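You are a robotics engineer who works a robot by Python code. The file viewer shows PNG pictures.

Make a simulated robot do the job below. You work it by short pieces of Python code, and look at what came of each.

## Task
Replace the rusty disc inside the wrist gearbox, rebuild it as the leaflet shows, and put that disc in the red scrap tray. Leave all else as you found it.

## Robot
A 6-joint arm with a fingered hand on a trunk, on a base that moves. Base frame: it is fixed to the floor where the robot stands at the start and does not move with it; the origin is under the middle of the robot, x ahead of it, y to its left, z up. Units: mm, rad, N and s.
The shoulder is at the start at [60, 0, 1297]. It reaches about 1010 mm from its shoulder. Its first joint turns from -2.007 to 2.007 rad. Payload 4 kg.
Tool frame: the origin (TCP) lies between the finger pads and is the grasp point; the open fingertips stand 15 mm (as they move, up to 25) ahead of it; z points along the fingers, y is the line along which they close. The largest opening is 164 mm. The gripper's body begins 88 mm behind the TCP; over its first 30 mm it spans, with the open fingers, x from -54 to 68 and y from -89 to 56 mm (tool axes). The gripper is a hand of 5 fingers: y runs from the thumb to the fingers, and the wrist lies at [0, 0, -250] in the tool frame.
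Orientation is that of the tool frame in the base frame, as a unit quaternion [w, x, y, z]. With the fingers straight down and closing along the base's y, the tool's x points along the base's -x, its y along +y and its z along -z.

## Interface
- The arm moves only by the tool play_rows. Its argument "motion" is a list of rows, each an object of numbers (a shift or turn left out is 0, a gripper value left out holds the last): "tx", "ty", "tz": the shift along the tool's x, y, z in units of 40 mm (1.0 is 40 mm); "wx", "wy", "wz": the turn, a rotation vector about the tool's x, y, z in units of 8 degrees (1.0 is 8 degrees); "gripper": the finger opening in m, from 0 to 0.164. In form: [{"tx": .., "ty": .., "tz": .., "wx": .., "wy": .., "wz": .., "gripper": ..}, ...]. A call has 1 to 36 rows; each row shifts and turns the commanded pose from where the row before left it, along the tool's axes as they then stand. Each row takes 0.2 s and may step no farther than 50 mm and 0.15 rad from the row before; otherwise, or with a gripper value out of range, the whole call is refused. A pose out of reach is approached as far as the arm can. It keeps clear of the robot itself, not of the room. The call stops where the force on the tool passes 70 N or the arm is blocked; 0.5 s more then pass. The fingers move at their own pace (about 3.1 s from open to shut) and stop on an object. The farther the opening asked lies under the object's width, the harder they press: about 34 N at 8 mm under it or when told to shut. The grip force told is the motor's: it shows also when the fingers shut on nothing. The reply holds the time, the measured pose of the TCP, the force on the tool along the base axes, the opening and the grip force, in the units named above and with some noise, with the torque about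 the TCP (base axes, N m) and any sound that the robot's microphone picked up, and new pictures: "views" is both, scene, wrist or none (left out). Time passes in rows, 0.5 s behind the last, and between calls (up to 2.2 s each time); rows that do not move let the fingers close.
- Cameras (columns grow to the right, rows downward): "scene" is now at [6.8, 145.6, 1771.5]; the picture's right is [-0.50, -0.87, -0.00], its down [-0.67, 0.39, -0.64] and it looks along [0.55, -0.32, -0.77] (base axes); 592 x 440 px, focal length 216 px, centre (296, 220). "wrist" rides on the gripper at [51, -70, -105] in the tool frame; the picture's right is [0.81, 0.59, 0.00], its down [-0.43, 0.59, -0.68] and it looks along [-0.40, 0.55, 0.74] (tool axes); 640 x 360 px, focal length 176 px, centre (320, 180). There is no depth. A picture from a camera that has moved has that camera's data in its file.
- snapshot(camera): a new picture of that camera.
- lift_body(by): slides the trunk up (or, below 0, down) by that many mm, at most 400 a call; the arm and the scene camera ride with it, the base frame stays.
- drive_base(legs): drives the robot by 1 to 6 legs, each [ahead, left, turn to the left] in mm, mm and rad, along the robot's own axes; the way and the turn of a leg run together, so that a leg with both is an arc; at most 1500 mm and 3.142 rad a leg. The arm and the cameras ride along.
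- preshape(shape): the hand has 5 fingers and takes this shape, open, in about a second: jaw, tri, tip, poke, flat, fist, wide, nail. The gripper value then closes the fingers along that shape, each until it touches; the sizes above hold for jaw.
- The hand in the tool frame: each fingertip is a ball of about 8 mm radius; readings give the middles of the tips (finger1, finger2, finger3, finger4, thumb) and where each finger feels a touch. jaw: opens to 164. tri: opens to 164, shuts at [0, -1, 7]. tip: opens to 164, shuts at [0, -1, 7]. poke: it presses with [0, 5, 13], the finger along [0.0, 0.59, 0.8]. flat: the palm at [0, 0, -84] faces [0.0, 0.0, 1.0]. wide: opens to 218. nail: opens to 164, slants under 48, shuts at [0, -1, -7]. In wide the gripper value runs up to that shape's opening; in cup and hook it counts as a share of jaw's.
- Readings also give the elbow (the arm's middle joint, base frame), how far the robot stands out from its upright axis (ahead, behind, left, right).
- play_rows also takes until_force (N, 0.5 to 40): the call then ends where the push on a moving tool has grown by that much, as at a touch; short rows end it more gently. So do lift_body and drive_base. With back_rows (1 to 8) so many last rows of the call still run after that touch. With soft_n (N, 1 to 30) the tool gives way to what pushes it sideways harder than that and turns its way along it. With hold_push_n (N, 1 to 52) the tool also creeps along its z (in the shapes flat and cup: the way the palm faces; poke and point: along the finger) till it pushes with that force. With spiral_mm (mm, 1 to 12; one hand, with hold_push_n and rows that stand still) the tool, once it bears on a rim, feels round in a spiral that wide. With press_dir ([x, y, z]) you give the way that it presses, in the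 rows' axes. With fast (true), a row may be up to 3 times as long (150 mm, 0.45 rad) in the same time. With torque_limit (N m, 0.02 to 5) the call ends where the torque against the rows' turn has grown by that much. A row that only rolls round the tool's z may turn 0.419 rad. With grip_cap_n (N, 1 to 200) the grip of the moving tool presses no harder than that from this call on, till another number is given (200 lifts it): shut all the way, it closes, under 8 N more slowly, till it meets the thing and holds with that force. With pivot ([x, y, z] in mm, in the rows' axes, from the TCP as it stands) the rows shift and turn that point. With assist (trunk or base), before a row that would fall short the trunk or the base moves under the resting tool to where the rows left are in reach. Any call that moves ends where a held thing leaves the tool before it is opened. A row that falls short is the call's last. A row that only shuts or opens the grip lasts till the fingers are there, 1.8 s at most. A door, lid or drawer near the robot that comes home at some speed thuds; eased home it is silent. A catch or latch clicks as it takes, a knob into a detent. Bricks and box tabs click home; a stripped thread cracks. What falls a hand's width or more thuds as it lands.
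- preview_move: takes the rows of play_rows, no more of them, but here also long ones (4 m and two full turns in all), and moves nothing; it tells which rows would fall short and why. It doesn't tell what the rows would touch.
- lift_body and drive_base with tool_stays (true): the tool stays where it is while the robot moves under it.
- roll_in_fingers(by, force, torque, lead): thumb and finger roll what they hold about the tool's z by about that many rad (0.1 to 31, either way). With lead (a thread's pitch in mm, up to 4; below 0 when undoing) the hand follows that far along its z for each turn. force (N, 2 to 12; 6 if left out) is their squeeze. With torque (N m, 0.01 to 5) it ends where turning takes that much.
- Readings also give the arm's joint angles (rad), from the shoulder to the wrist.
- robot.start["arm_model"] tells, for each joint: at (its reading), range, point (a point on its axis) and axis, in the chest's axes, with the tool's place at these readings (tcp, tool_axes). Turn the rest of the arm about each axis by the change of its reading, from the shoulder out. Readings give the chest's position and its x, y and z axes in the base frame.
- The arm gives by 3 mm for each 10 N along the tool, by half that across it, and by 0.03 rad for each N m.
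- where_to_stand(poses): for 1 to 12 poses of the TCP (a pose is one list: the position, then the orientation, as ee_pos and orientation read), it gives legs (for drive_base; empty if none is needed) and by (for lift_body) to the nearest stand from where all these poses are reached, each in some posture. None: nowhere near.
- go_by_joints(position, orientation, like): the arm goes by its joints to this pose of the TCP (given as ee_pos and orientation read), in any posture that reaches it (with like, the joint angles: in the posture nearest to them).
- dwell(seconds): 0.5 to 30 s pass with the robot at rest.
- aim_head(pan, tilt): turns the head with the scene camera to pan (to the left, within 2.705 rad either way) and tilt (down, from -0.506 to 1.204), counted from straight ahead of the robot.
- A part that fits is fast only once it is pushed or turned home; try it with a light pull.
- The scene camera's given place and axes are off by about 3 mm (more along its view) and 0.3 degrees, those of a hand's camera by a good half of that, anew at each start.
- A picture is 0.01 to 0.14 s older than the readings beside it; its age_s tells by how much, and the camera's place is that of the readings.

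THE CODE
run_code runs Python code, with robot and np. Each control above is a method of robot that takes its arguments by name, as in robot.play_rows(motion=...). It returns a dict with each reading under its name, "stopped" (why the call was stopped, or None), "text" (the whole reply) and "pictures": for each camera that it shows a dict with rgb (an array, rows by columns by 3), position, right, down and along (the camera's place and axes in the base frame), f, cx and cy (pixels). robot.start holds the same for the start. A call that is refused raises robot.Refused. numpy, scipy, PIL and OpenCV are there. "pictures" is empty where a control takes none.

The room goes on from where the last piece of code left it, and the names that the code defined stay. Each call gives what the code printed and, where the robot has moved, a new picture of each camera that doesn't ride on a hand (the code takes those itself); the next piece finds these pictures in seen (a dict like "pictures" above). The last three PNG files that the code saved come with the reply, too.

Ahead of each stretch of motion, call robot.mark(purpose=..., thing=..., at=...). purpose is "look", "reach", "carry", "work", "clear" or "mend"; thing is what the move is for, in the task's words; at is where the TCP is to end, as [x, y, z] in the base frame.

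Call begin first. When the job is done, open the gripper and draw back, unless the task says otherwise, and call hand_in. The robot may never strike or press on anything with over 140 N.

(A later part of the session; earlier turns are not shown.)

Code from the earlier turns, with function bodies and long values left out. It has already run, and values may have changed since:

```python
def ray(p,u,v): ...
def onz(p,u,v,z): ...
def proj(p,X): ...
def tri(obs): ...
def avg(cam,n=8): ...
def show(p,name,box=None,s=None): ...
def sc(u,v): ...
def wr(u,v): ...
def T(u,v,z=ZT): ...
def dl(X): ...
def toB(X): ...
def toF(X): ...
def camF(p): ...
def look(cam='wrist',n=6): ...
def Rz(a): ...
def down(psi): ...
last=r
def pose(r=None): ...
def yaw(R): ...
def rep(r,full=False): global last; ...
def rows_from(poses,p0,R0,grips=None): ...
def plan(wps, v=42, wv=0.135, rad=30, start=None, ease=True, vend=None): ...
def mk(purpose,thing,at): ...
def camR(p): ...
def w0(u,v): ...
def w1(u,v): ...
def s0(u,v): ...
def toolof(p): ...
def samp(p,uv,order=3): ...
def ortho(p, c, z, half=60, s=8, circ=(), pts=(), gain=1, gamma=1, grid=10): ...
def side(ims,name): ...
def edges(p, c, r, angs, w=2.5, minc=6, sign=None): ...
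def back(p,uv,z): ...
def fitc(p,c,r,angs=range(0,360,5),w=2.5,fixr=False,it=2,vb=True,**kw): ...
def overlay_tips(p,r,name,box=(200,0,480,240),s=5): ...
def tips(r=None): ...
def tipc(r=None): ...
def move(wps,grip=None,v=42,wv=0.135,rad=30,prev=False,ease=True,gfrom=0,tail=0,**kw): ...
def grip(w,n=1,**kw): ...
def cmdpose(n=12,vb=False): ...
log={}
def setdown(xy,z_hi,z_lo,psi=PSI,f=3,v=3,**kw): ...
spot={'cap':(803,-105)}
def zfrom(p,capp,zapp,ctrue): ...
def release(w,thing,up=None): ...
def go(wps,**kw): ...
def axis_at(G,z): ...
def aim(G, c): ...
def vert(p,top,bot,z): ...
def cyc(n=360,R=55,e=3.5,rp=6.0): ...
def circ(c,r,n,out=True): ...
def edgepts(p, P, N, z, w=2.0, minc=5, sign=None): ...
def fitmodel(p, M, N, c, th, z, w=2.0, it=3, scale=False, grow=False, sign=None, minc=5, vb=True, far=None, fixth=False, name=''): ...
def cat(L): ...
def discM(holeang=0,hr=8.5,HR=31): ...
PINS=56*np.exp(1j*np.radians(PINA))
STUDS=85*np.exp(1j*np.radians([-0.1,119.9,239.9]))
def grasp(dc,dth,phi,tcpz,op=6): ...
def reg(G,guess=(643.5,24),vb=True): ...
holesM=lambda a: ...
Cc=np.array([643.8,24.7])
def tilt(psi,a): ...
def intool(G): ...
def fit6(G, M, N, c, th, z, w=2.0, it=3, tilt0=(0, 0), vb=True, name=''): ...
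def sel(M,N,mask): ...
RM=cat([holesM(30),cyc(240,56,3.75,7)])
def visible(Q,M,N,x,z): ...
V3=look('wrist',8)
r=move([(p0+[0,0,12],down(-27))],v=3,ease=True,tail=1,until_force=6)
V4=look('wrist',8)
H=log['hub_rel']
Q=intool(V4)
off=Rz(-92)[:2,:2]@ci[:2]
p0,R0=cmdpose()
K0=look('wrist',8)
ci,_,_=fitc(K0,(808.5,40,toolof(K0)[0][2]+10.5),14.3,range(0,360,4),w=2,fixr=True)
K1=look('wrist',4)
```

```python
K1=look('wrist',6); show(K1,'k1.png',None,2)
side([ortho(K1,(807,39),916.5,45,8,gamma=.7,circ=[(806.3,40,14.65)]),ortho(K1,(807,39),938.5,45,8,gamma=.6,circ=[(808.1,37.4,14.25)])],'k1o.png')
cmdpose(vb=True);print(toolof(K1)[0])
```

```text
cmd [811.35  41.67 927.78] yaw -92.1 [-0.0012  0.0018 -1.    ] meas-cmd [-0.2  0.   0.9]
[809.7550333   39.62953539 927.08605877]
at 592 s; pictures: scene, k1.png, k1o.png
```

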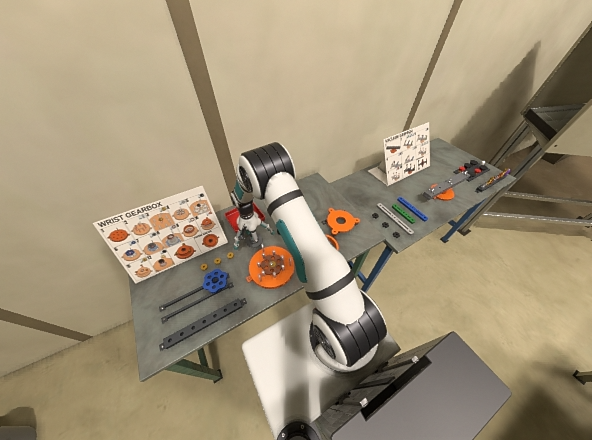

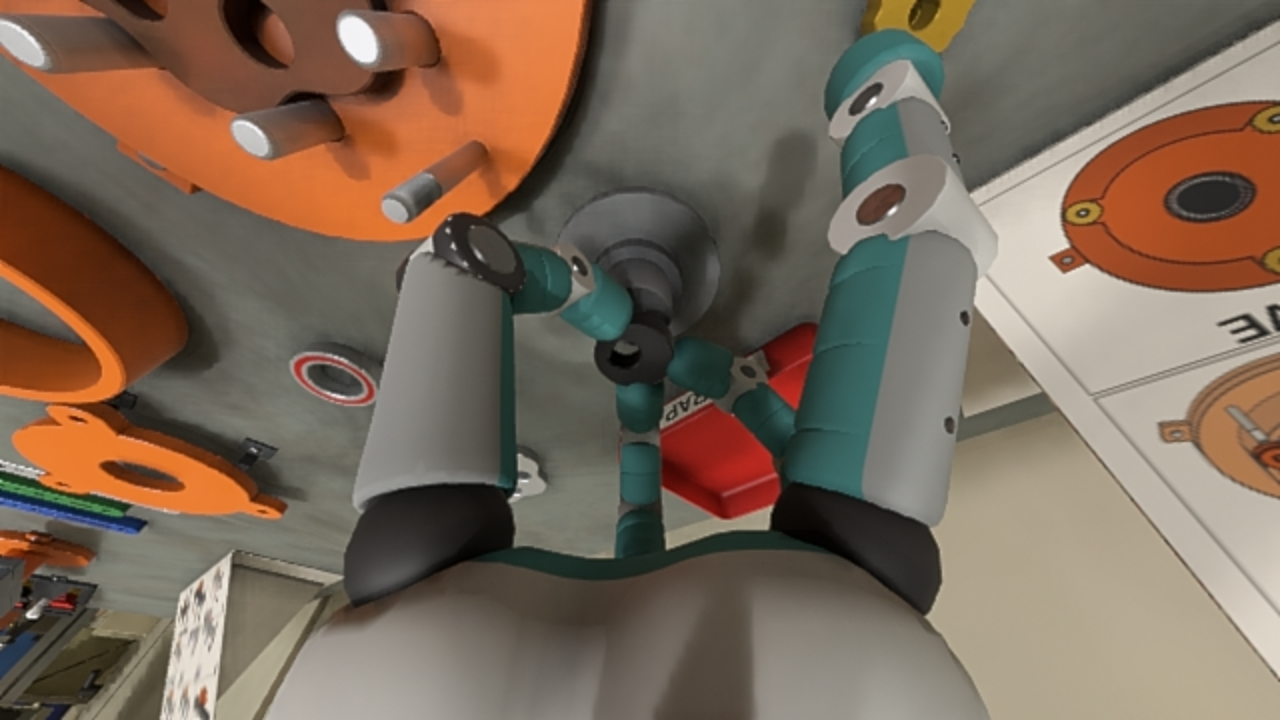

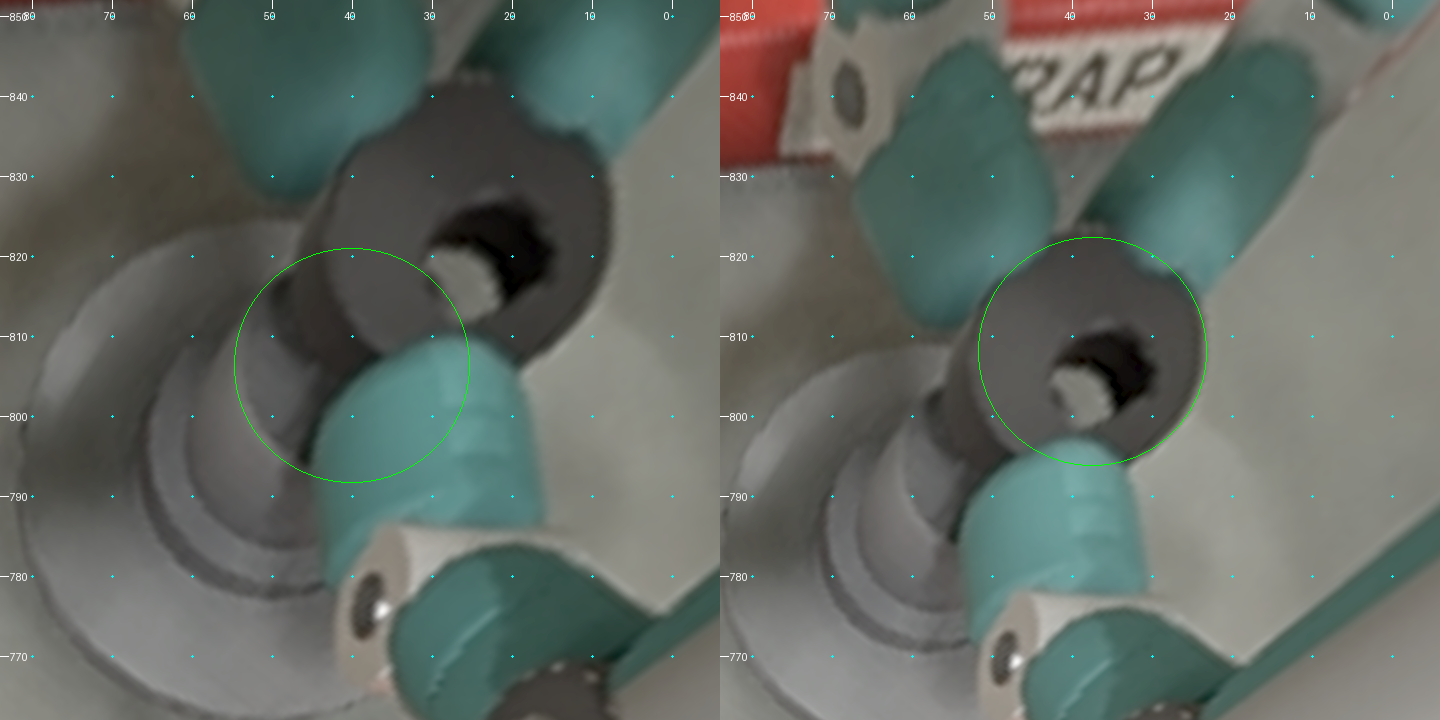

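```python
xy=np.array([809.7,44.0])
mk('carry','black cam',[*xy,917.5])
r=move([([*xy,922],down(-92)),([*xy,914],down(-92))],v=3,ease=False,until_force=2.5,rad=3)
K2=look('wrist',6)
side([ortho(K2,(807,39),916.5,45,8,gamma=.7,circ=[(806.3,40,14.65)]),ortho(K2,(807,39),926.5,45,8,gamma=.6,circ=[(806.3,40,14.25)])],'k1o.png')
cmdpose(vb=True);print(toolof(K2)[0])
```

```text
t 593.5 p [809.1  43.3 915.1] yaw -92.1 z [-0.002  0.001 -1.   ] F [0.4 0.5 0.4] M [-0.02  0.01  0.02] w 24.1 gf 11.8 stop stopped in row 5: the force on the tool changed by as much as was asked; the commanded pose now lies on the row's line, as far along as the tool got
    touch: [-, [7.0, 11.0, -7.9], [-10.6, 12.7, -7.3], -, [-4.8, -15.0, -1.0]]
    joints allow a turn about the tool's z of: [2.793, -2.967]
    stopped in row 5: the force on the tool changed by as much as was asked; the commanded pose now lies on the row's line, as far along as the tool got
  cmd [809.76  43.88 915.81] yaw -92.0 [-0.     -0.0018 -1.    ] meas-cmd [-0.7 -0.6 -0.7]
[809.55870476  41.99311471 914.96737838]
at 593 s; pictures: scene, k1o.png
```

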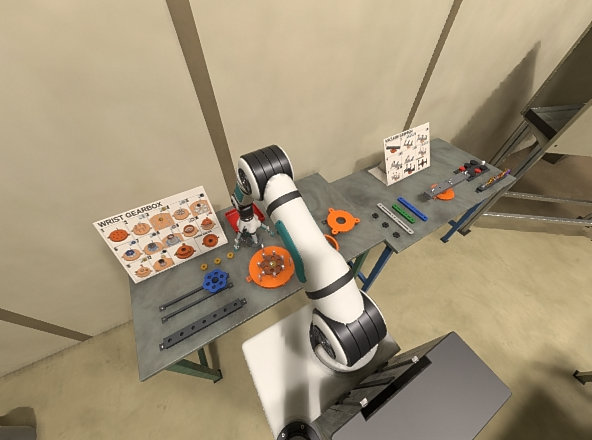

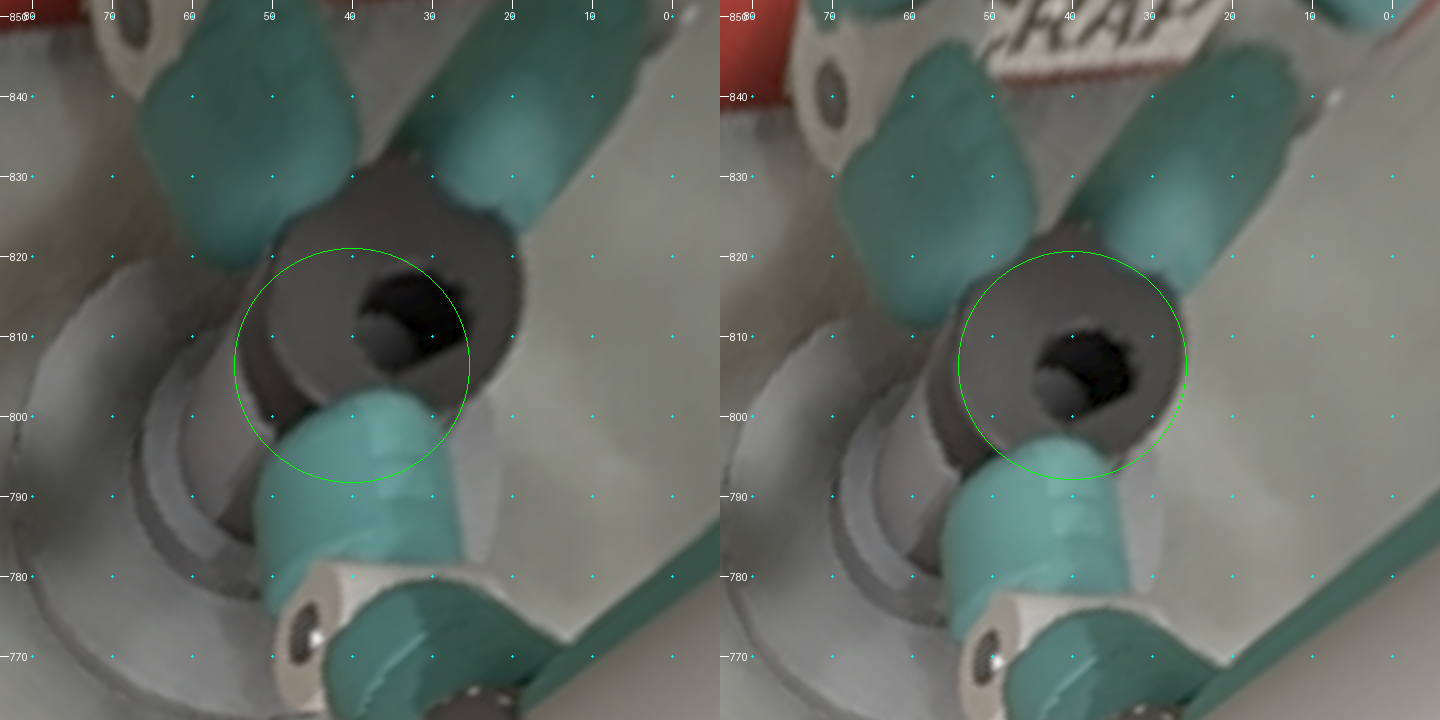

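```python
log['cam_set']=(K2,cmdpose(),dict(last))
mk('clear','black cam',[809.7,44,960])
r=grip(39,2)
K3=look('wrist',4);log['cam_rel']=K3
side([ortho(K3,(807,39),916.5,45,8,gamma=.7,circ=[(806.3,40,14.65)]),ortho(K3,(807,39),925.5,45,8,gamma=.6,circ=[(806.3,40,14.25)])],'k1o.png')
print(np.array(last['fingertips']))
print(type(log['blue_grip']),[type(x) for x in log['blue_grip']] if isinstance(log['blue_grip'],tuple) else log['blue_grip'].keys())
```

```text
t 595.0 p [808.7  43.2 916.5] yaw -92.1 z [-0.002  0.001 -1.   ] F [0.  0.2 0.1] M [ 0.01 -0.02 -0.03] w 39.5 gf 0.0 stop None
    mean force: [-0.13, 0.01, 0.29]
    joints allow a turn about the tool's z of: [2.793, -2.967]
  tips centre [808.33  42.63] dia 39.7 z [923.9 924.6 923.4]
[[ 111.8  -36.2   -8.7]
 [  16.4   21.8   -7.4]
 [ -16.5   22.5   -8.2]
 [-111.4  -35.6   -9.4]
 [   0.   -28.2   -6.9]]
<class 'tuple'> [<class 'tuple'>, <class 'tuple'>, <class 'list'>, <class 'dict'>]
at 595 s; pictures: scene, k1o.png
```

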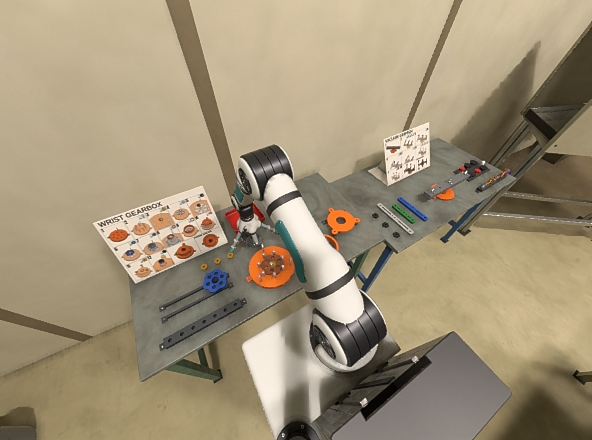

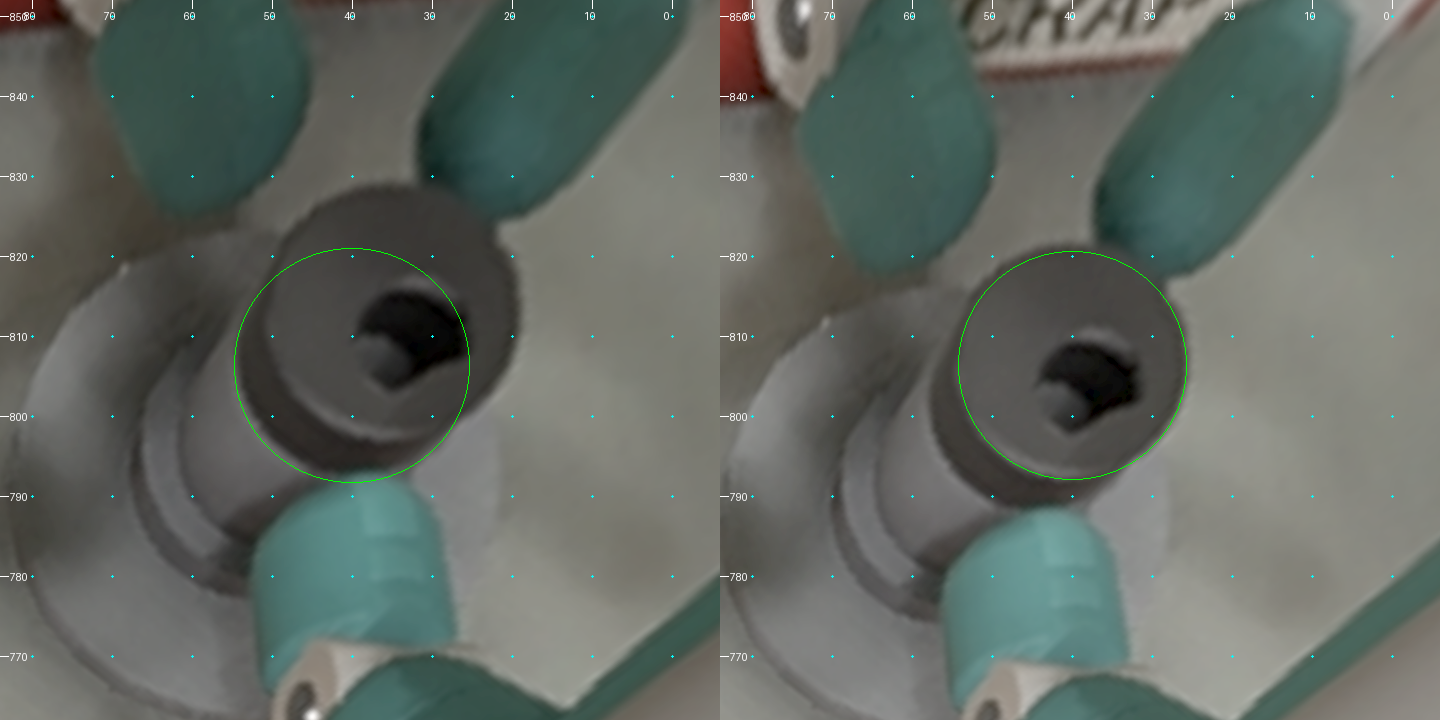

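```python
mk('clear','black cam',[795,38,985])
r=go([([809.7,44,950],down(-92)),([795,38,985],down(-100))],v=30,rad=15)
mk('reach','rusty disc',[641,20,897])
r=rep(robot.preshape(shape='tip'))
T0=look('wrist',8);log['tray0']=T0;show(T0,'k1.png',None,2)
S0=look('scene',8);log['scene_tray']=S0
side([ortho(T0,(930,-70),860,200,3,gamma=.8,grid=20)],'k1o.png')
```

```text
t 596.3 p [795.2  37.9 984.5] yaw -99.7 z [ 0.003 -0.003 -1.   ] F [-0.1  0.8 -0.7] M [0.02 0.01 0.02] w 39.4 gf 0.1 stop None
    joints allow a turn about the tool's z of: [2.793, -3.142]
t 597.2 p [793.4  38.3 985.8] yaw -99.7 z [ 0.    -0.003 -1.   ] F [ 0.5 -0.8  0.5] M [-0.01 -0.01  0.  ] w 156.5 gf 0.0 stop None
at 597 s; pictures: scene, k1.png, k1o.png
```

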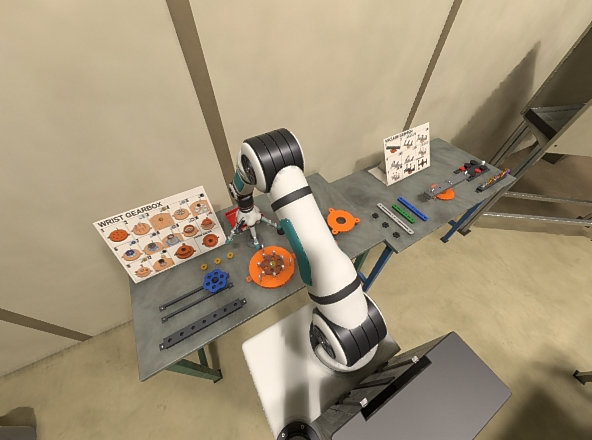

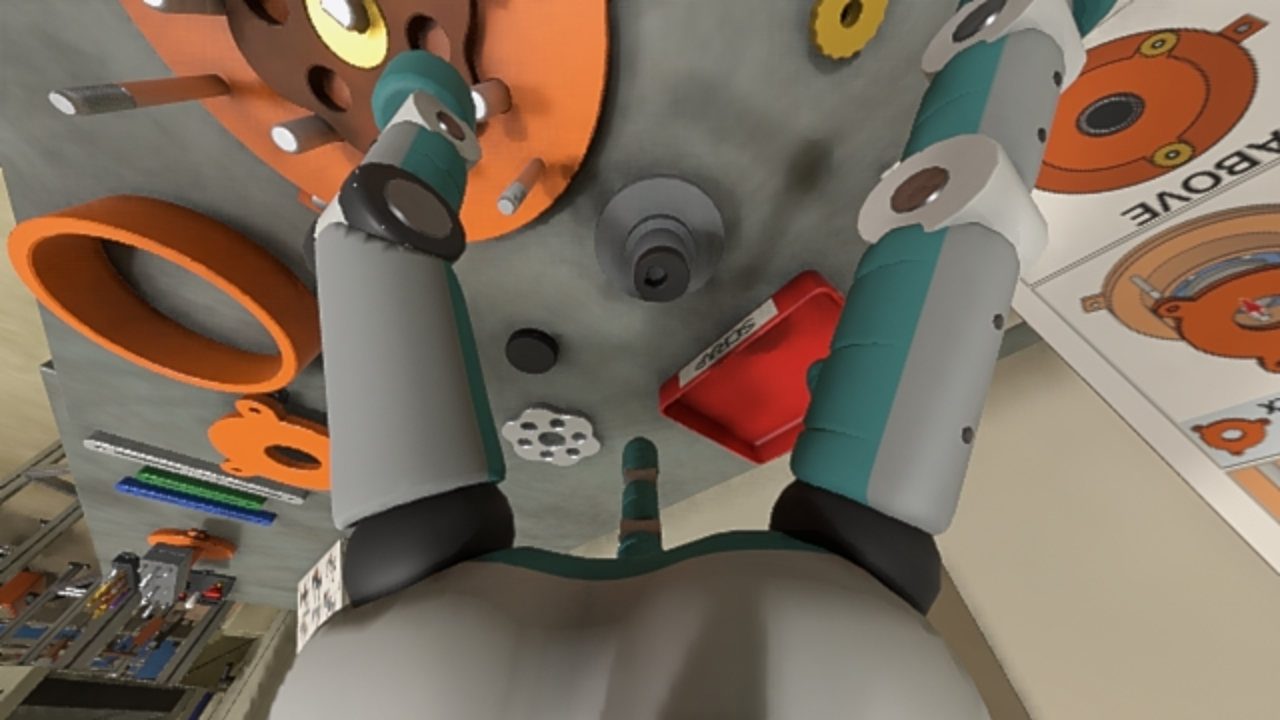

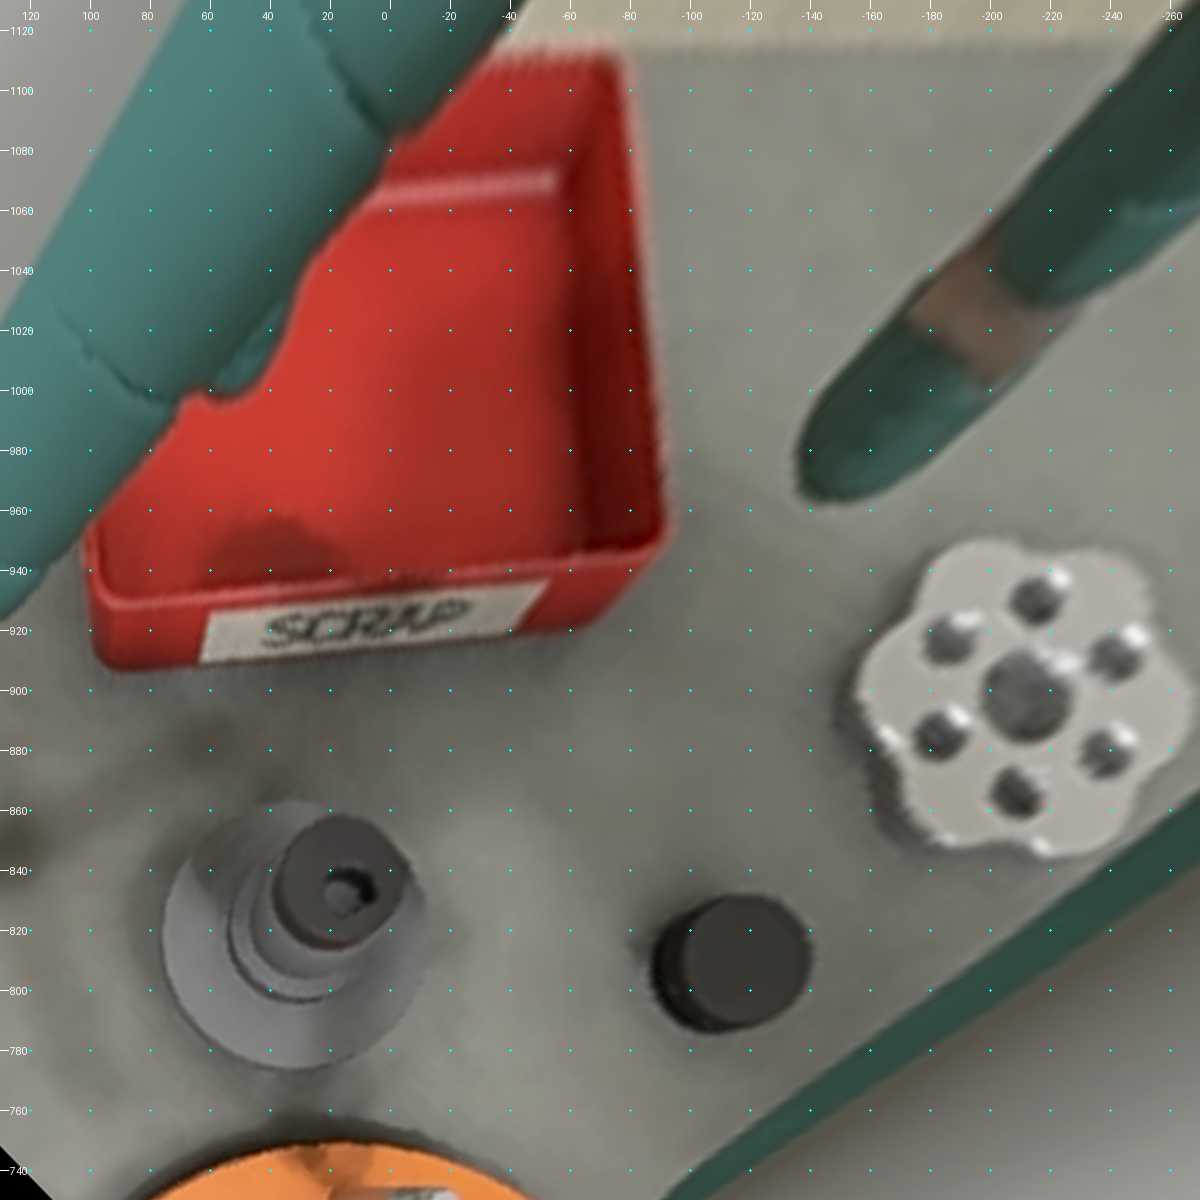

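```python
for phi in np.arange(208,226,2.):
    print(phi,[np.round(x,1) for x in grasp(0-3.8j,0.7,phi,897)])
print(PINS.round(1),STUDS.round(1))
show(T0,'k1.png',(310,120,440,245),8)
show(S0,'k2.png',(200,180,300,260),10)
side([ortho(T0,(985,15),892,120,5,gamma=.8,grid=10)],'k1o.png')
```

```text
208.0 [np.complex128(-2.9-5.7j), np.float64(56.4), array([-0., -5., 17.]), array([12.3, -3.4, -3.2]), array([-8.1, 59.2, 21.7]), array([51.9, 10.1])]
210.0 [np.complex128(-3.2-5.7j), np.float64(56.3), array([ 2., -3.,  6.]), array([12.7, -1.4, -1.1]), array([-6. , 61.4, 24.5]), array([49.6,  6.8])]
212.0 [np.complex128(-3.2-5.6j), np.float64(56.3), array([  4.,  -1., -10.]), array([11. ,  0.4,  1. ]), array([-3.6, 60.8, 27.2]), array([47. ,  3.8])]
214.0 [np.complex128(-3-5.3j), np.float64(56.5), array([  6.,  -0., -19.]), array([9. , 1.9, 3. ]), array([-0.8, 59. , 29.9]), array([44.1,  1.1])]
216.0 [np.complex128(-2.7-4.8j), np.float64(56.8), array([  8.,   1., -22.]), array([7. , 3.4, 5.1]), array([ 2. , 57.4, 32.7]), array([41. , -1.5])]
218.0 [np.complex128(-2.3-4.3j), np.float64(57.1), array([ 10.,   2., -21.]), array([4.9, 4.8, 7.4]), array([ 4.8, 55.8, 35.5]), array([37.7, -4.1])]
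220.0 [np.complex128(-2.1-3.7j), np.float64(57.4), array([ 12.,   2., -19.]), array([2.9, 6.1, 9.8]), array([ 7.6, 54.3, 38.3]), array([34.4, -6.6])]
222.0 [np.complex128(-1.9-3j), np.float64(57.5), array([ 15.,   3., -17.]), array([0.8, 7.4, 8.9]), array([10.3, 52.7, 41. ]), array([31. , -9.2])]
224.0 [np.complex128(-1.7-2.4j), np.float64(57.6), array([ 17.,   4., -13.]), array([-1.3,  8.6,  6.6]), array([13. , 51.1, 43.7]), array([ 27.7, -11. ])]
[  0.6-56.j   44.1-34.5j  54.5+13.j   23.8+50.7j -24.8+50.2j -54.7+11.9j
 -43.4-35.4j] [ 85.  -0.1j -42.4+73.7j -42.6-73.5j]
at 597 s; pictures: k1.png, k2.png, k1o.png
```

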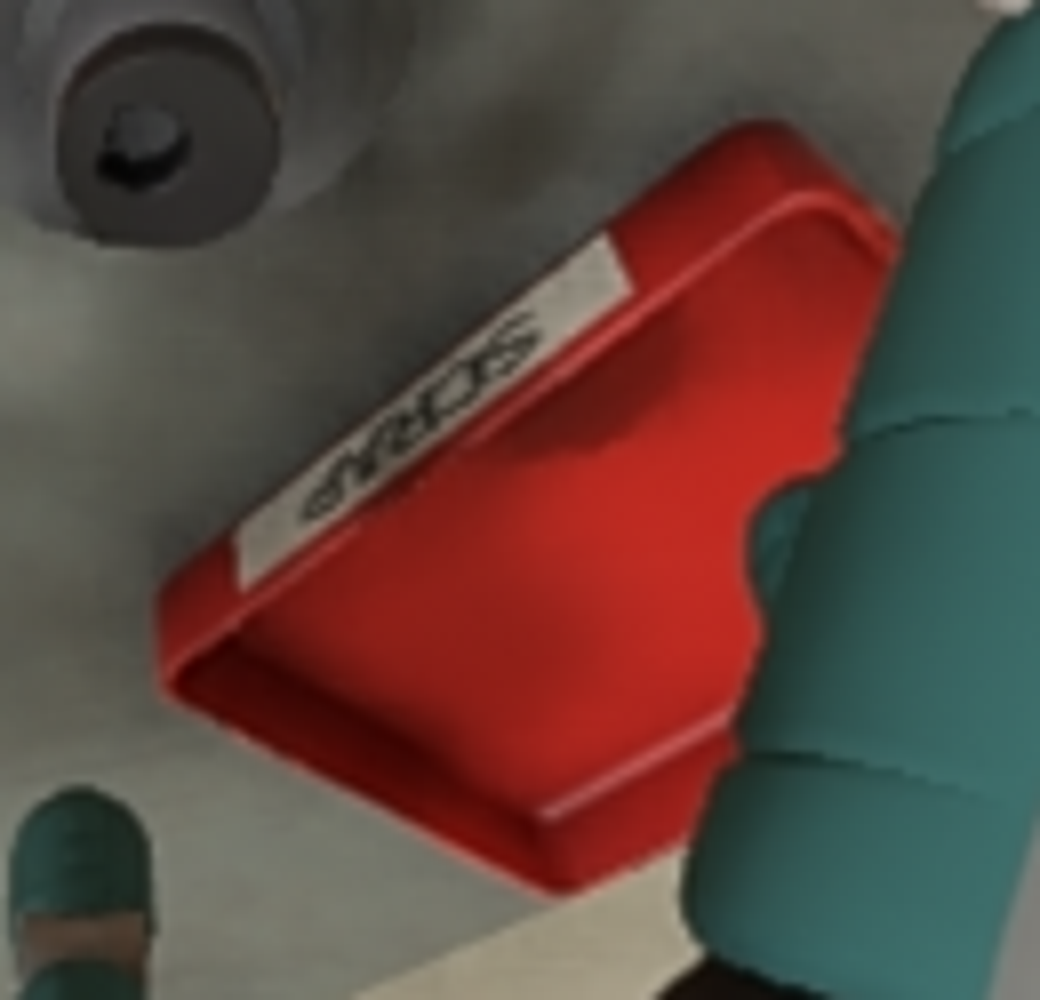

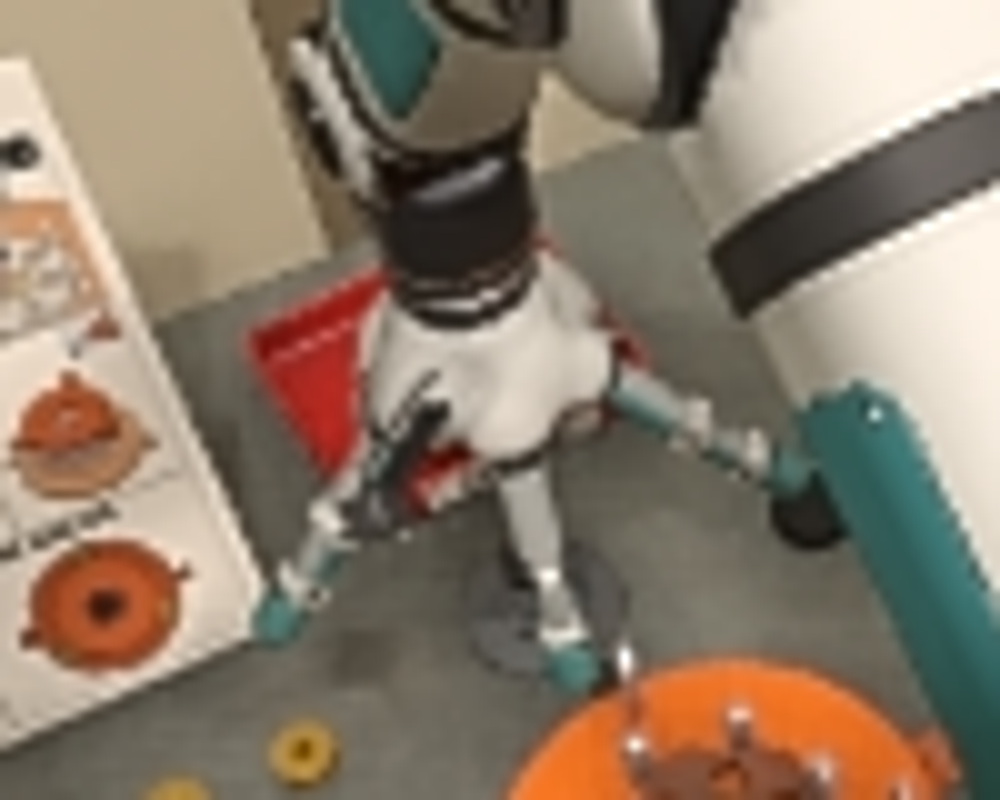

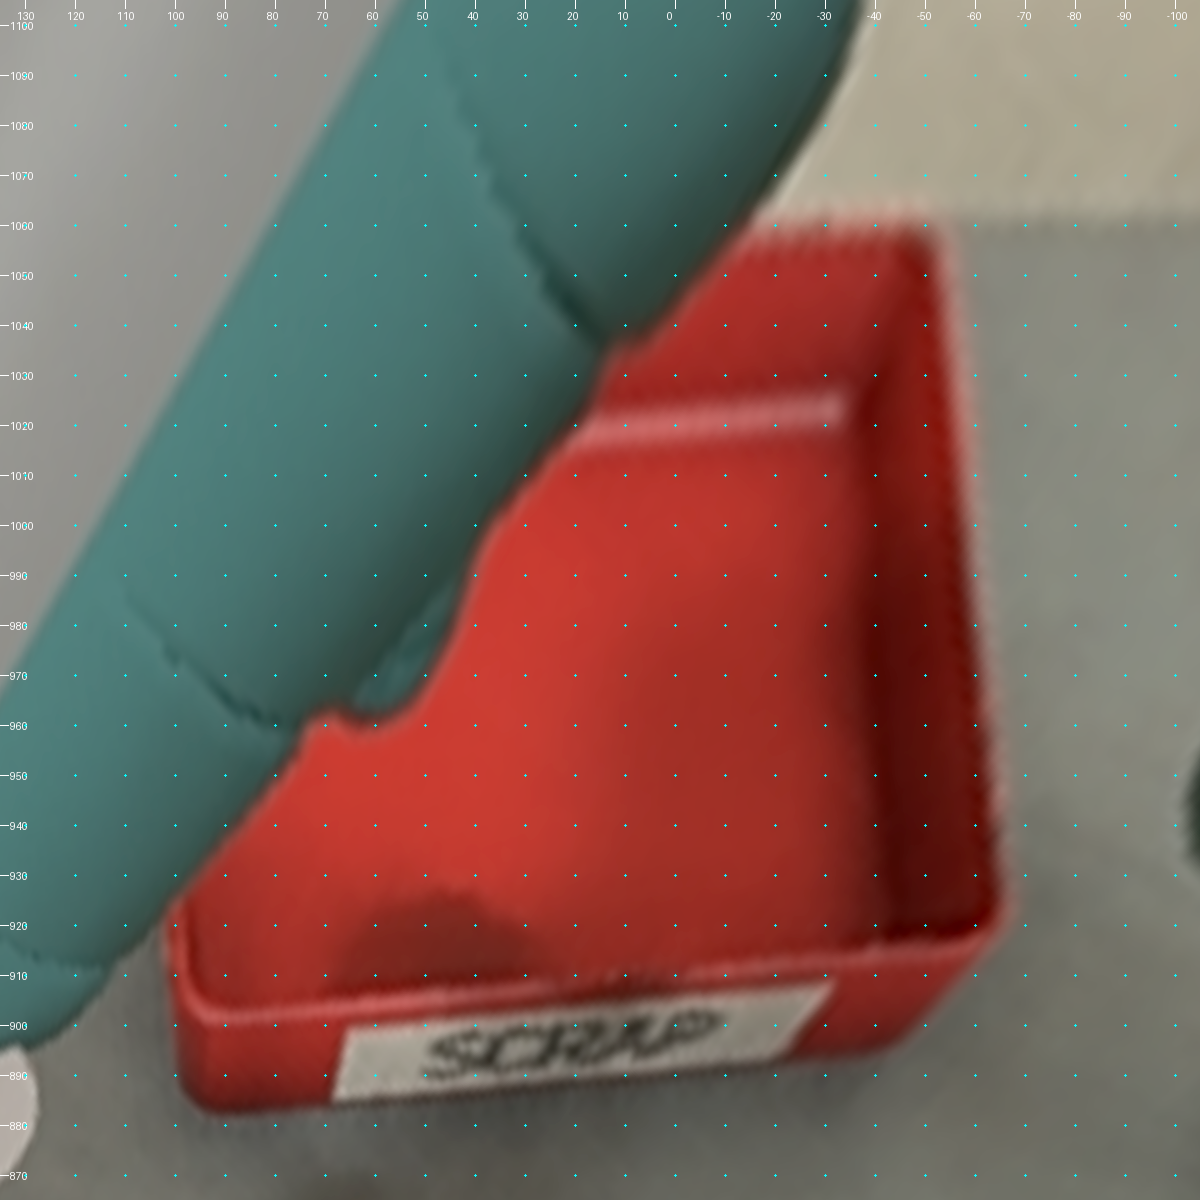

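```python
PD=-233.5
xy=Cc+[-2.6,-4.7]
mk('reach','rusty disc',[*xy,897])
r=go([([xy[0]+12,xy[1],972],down(-228)),([*xy,962],down(PD)),([*xy,935],down(PD))],grip=107,wv=0.145,rad=10)
tipc();cmdpose(vb=True)
G=look('wrist',8);log['rust0']=G;show(G,'k1.png',None,2)
c=reg(G)
o=fitmodel(G,*RM,c+[0,-3.8],0.7,892,w=2.5,name='rusty')
print('tool',toolof(G)[0])
side([ortho(G,c,892,100,6,gamma=.8,grid=10,pts=o['pts'].view(float).reshape(-1,2) if np.iscomplexobj(o['pts']) else o['pts'])],'k1o.png')
```

```text
t 601.5 p [640.9  19.8 933.9] yaw 126.5 z [-0.001 -0.004 -1.   ] F [-0.2 -0.6 -0.3] M [ 0.    0.   -0.04] w 107.1 gf 0.0 stop None
    joints allow a turn about the tool's z of: [0.524, -5.411]
  tips centre [641.94  20.25] dia 107.7 z [927.  926.2 927. ]
  cmd [641.04  20.02 934.37] yaw 126.5 [-1.0e-04  1.6e-03 -1.0e+00] meas-cmd [-0.1 -0.2 -0.5]
pins c [644.25  22.63] th 0.06 s 1.0000 g -0.64 n 98 inl 74 med 0.19 z 913.5 
rusty c [644.64  18.72] th 1.36 s 1.0000 g 0.00 n 381 inl 239 med 0.34 z 892 
tool [639.92666201  18.89652436 933.58788228]
at 601 s; pictures: scene, k1.png, k1o.png
```

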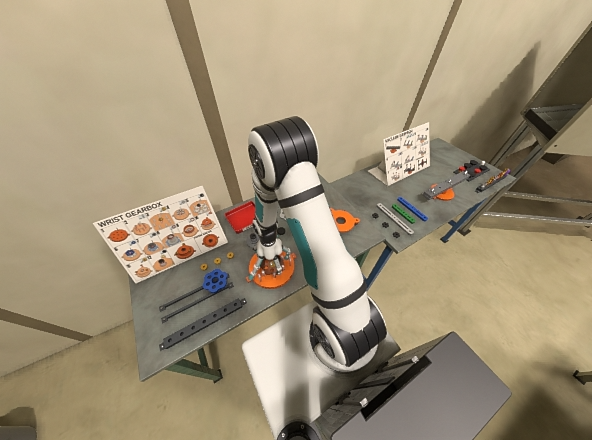

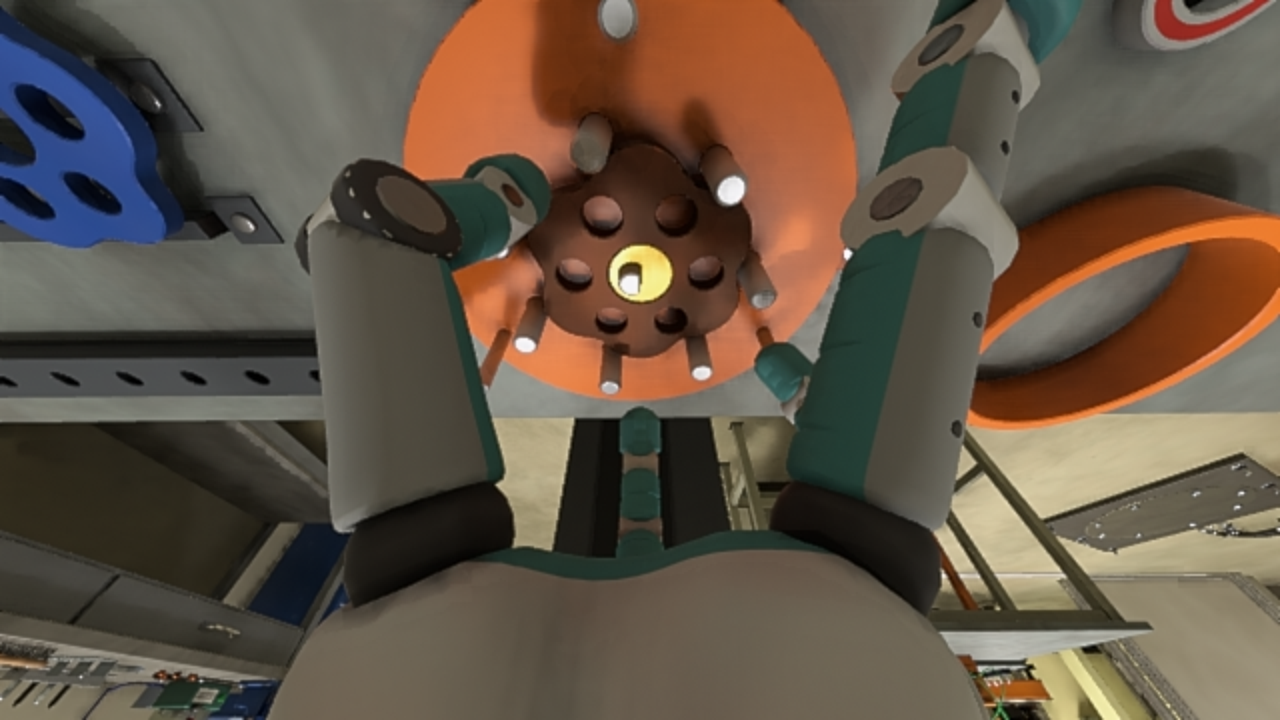

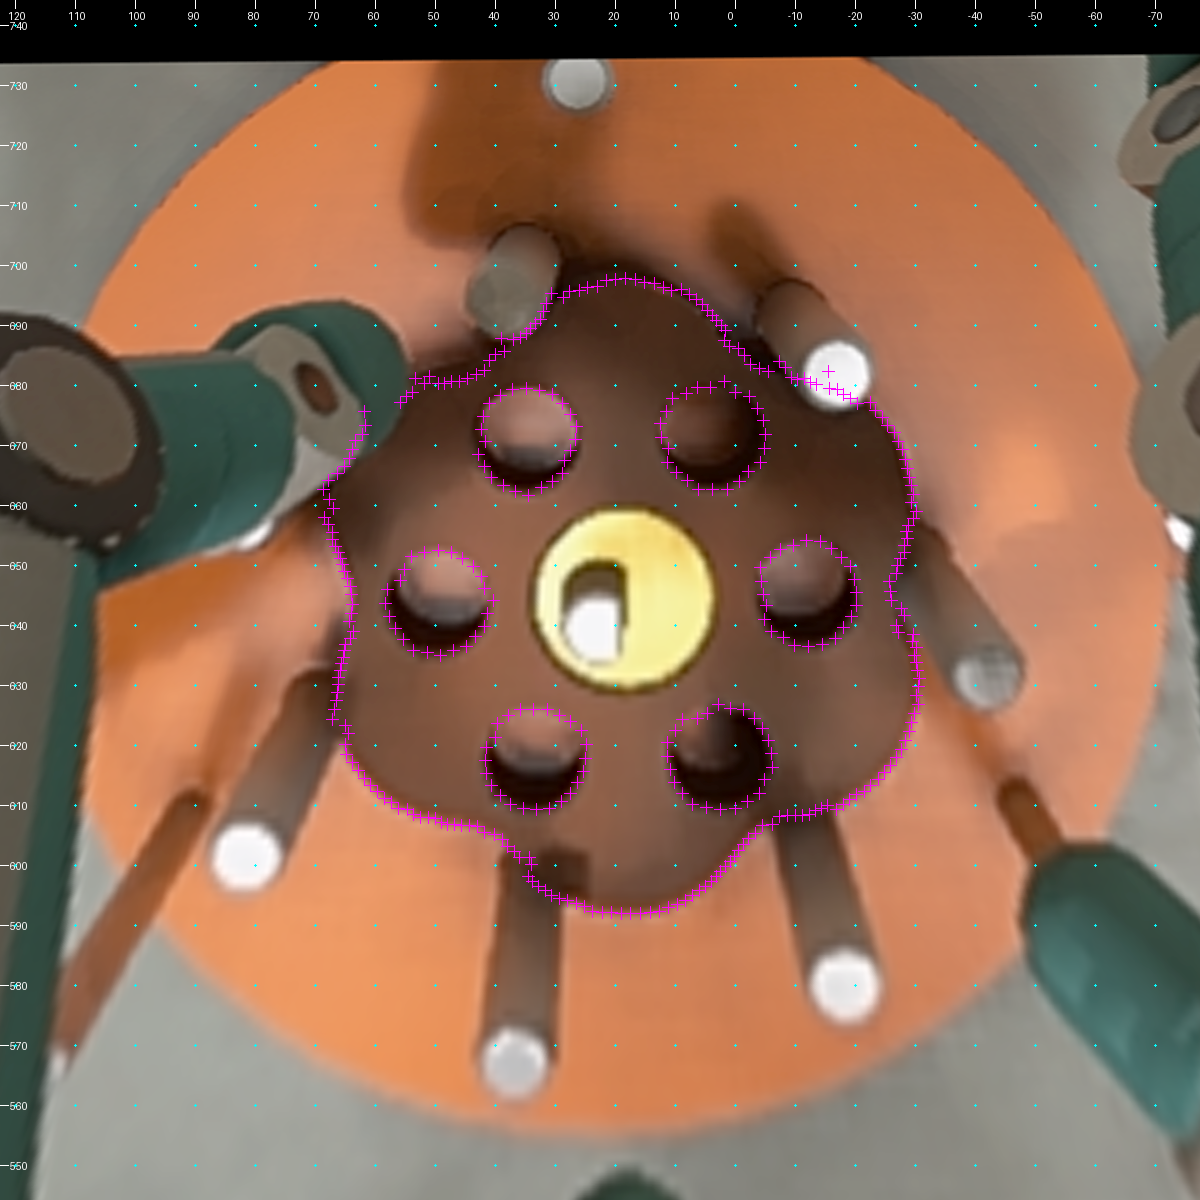

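```python
for k in ['blue_grip','cover_grip','ring_grip','bear_grip','hub_grip']:
    x=log[k]
    print(k,[type(y).__name__ for y in x] if isinstance(x,tuple) else type(x))
    for y in (x if isinstance(x,tuple) else [x]):
        if isinstance(y,list): print(np.array(y))
        if isinstance(y,dict) and 'fingertips' in y: print(np.array(y['fingertips']),y['grip_width'],y['finger_force'])
print(np.array(last['fingertips']))
S1=look('scene',10);log['scene_tray1']=S1
side([ortho(S1,(985,15),888,130,4,gamma=.8,grid=20),ortho(T0,(985,15),888,130,4,gamma=.8,grid=20)],'k1o.png')
print(S1['position'],T0['position'])
```

```text
blue_grip ['tuple', 'tuple', 'list', 'dict']
[[ 89.5 -29.7   5.6]
 [ 32.3  42.7   7.1]
 [-32.4  40.5   6.3]
 [-89.  -29.8   4.7]
 [  0.7 -49.5   5.4]]
cover_grip ['tuple', 'tuple', 'list', 'dict']
[[ 102.2  -33.1   -0.7]
 [  45.6   62.3    6.7]
 [ -45.    62.1    7.7]
 [-100.6  -32.3   -0.6]
 [   0.2  -77.     6.7]]
ring_grip ['tuple', 'tuple', 'list', 'dict']
[[ 97.7 -30.7   1.1]
 [ 44.5  62.4   6.7]
 [-45.1  61.3   6.5]
 [-97.6 -32.1   0.9]
 [ -0.2 -76.7   7.1]]
bear_grip ['tuple', 'tuple', 'list', 'dict']
[[ 95.7 -31.2   3. ]
 [ 18.3  24.    6.4]
 [-20.2  26.9   6. ]
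 [-99.1 -32.8   0.1]
 [  0.1 -30.4   5.8]]
hub_grip ['tuple', 'tuple', 'list', 'dict']
[[ 94.4 -30.4   2.7]
 [ 13.1  17.4   6.2]
 [-13.   17.1   6.9]
 [-95.7 -29.8   3. ]
 [  0.7 -21.3   6. ]]
[[ 1.103e+02 -3.480e+01 -7.700e+00]
 [ 3.580e+01  4.950e+01  7.100e+00]
 [-3.630e+01  4.880e+01  7.800e+00]
 [-1.108e+02 -3.570e+01 -8.600e+00]
 [-1.000e-01 -6.290e+01  6.700e+00]]
[ 182.87794242  158.3297135  1771.2       ] [ 733.76544892   99.85847972 1091.        ]
at 601 s; pictures: none, as the robot has not moved
```

```python
side([ortho(S1,(985,15),888,130,3,gamma=.8,grid=20),ortho(T0,(985,15),888,130,3,gamma=.8,grid=20)],'tray_a.png')
show(S1,'tray_b.png',(215,190,275,240),16)
import os;print(os.getcwd(),os.listdir('.')[:60])
```

```text
/workdir/runs/start0 ['k1.png', 'now.json', '.link', '.new', 'a.png', '.mark', 'c.png', 'tray_b.png', '.shown', 'k1o.png', 'printed.txt', 'pics', 'tray_a.png', 'k2.png', 'b.png']
at 601 s; pictures: tray_a.png, tray_b.png
```

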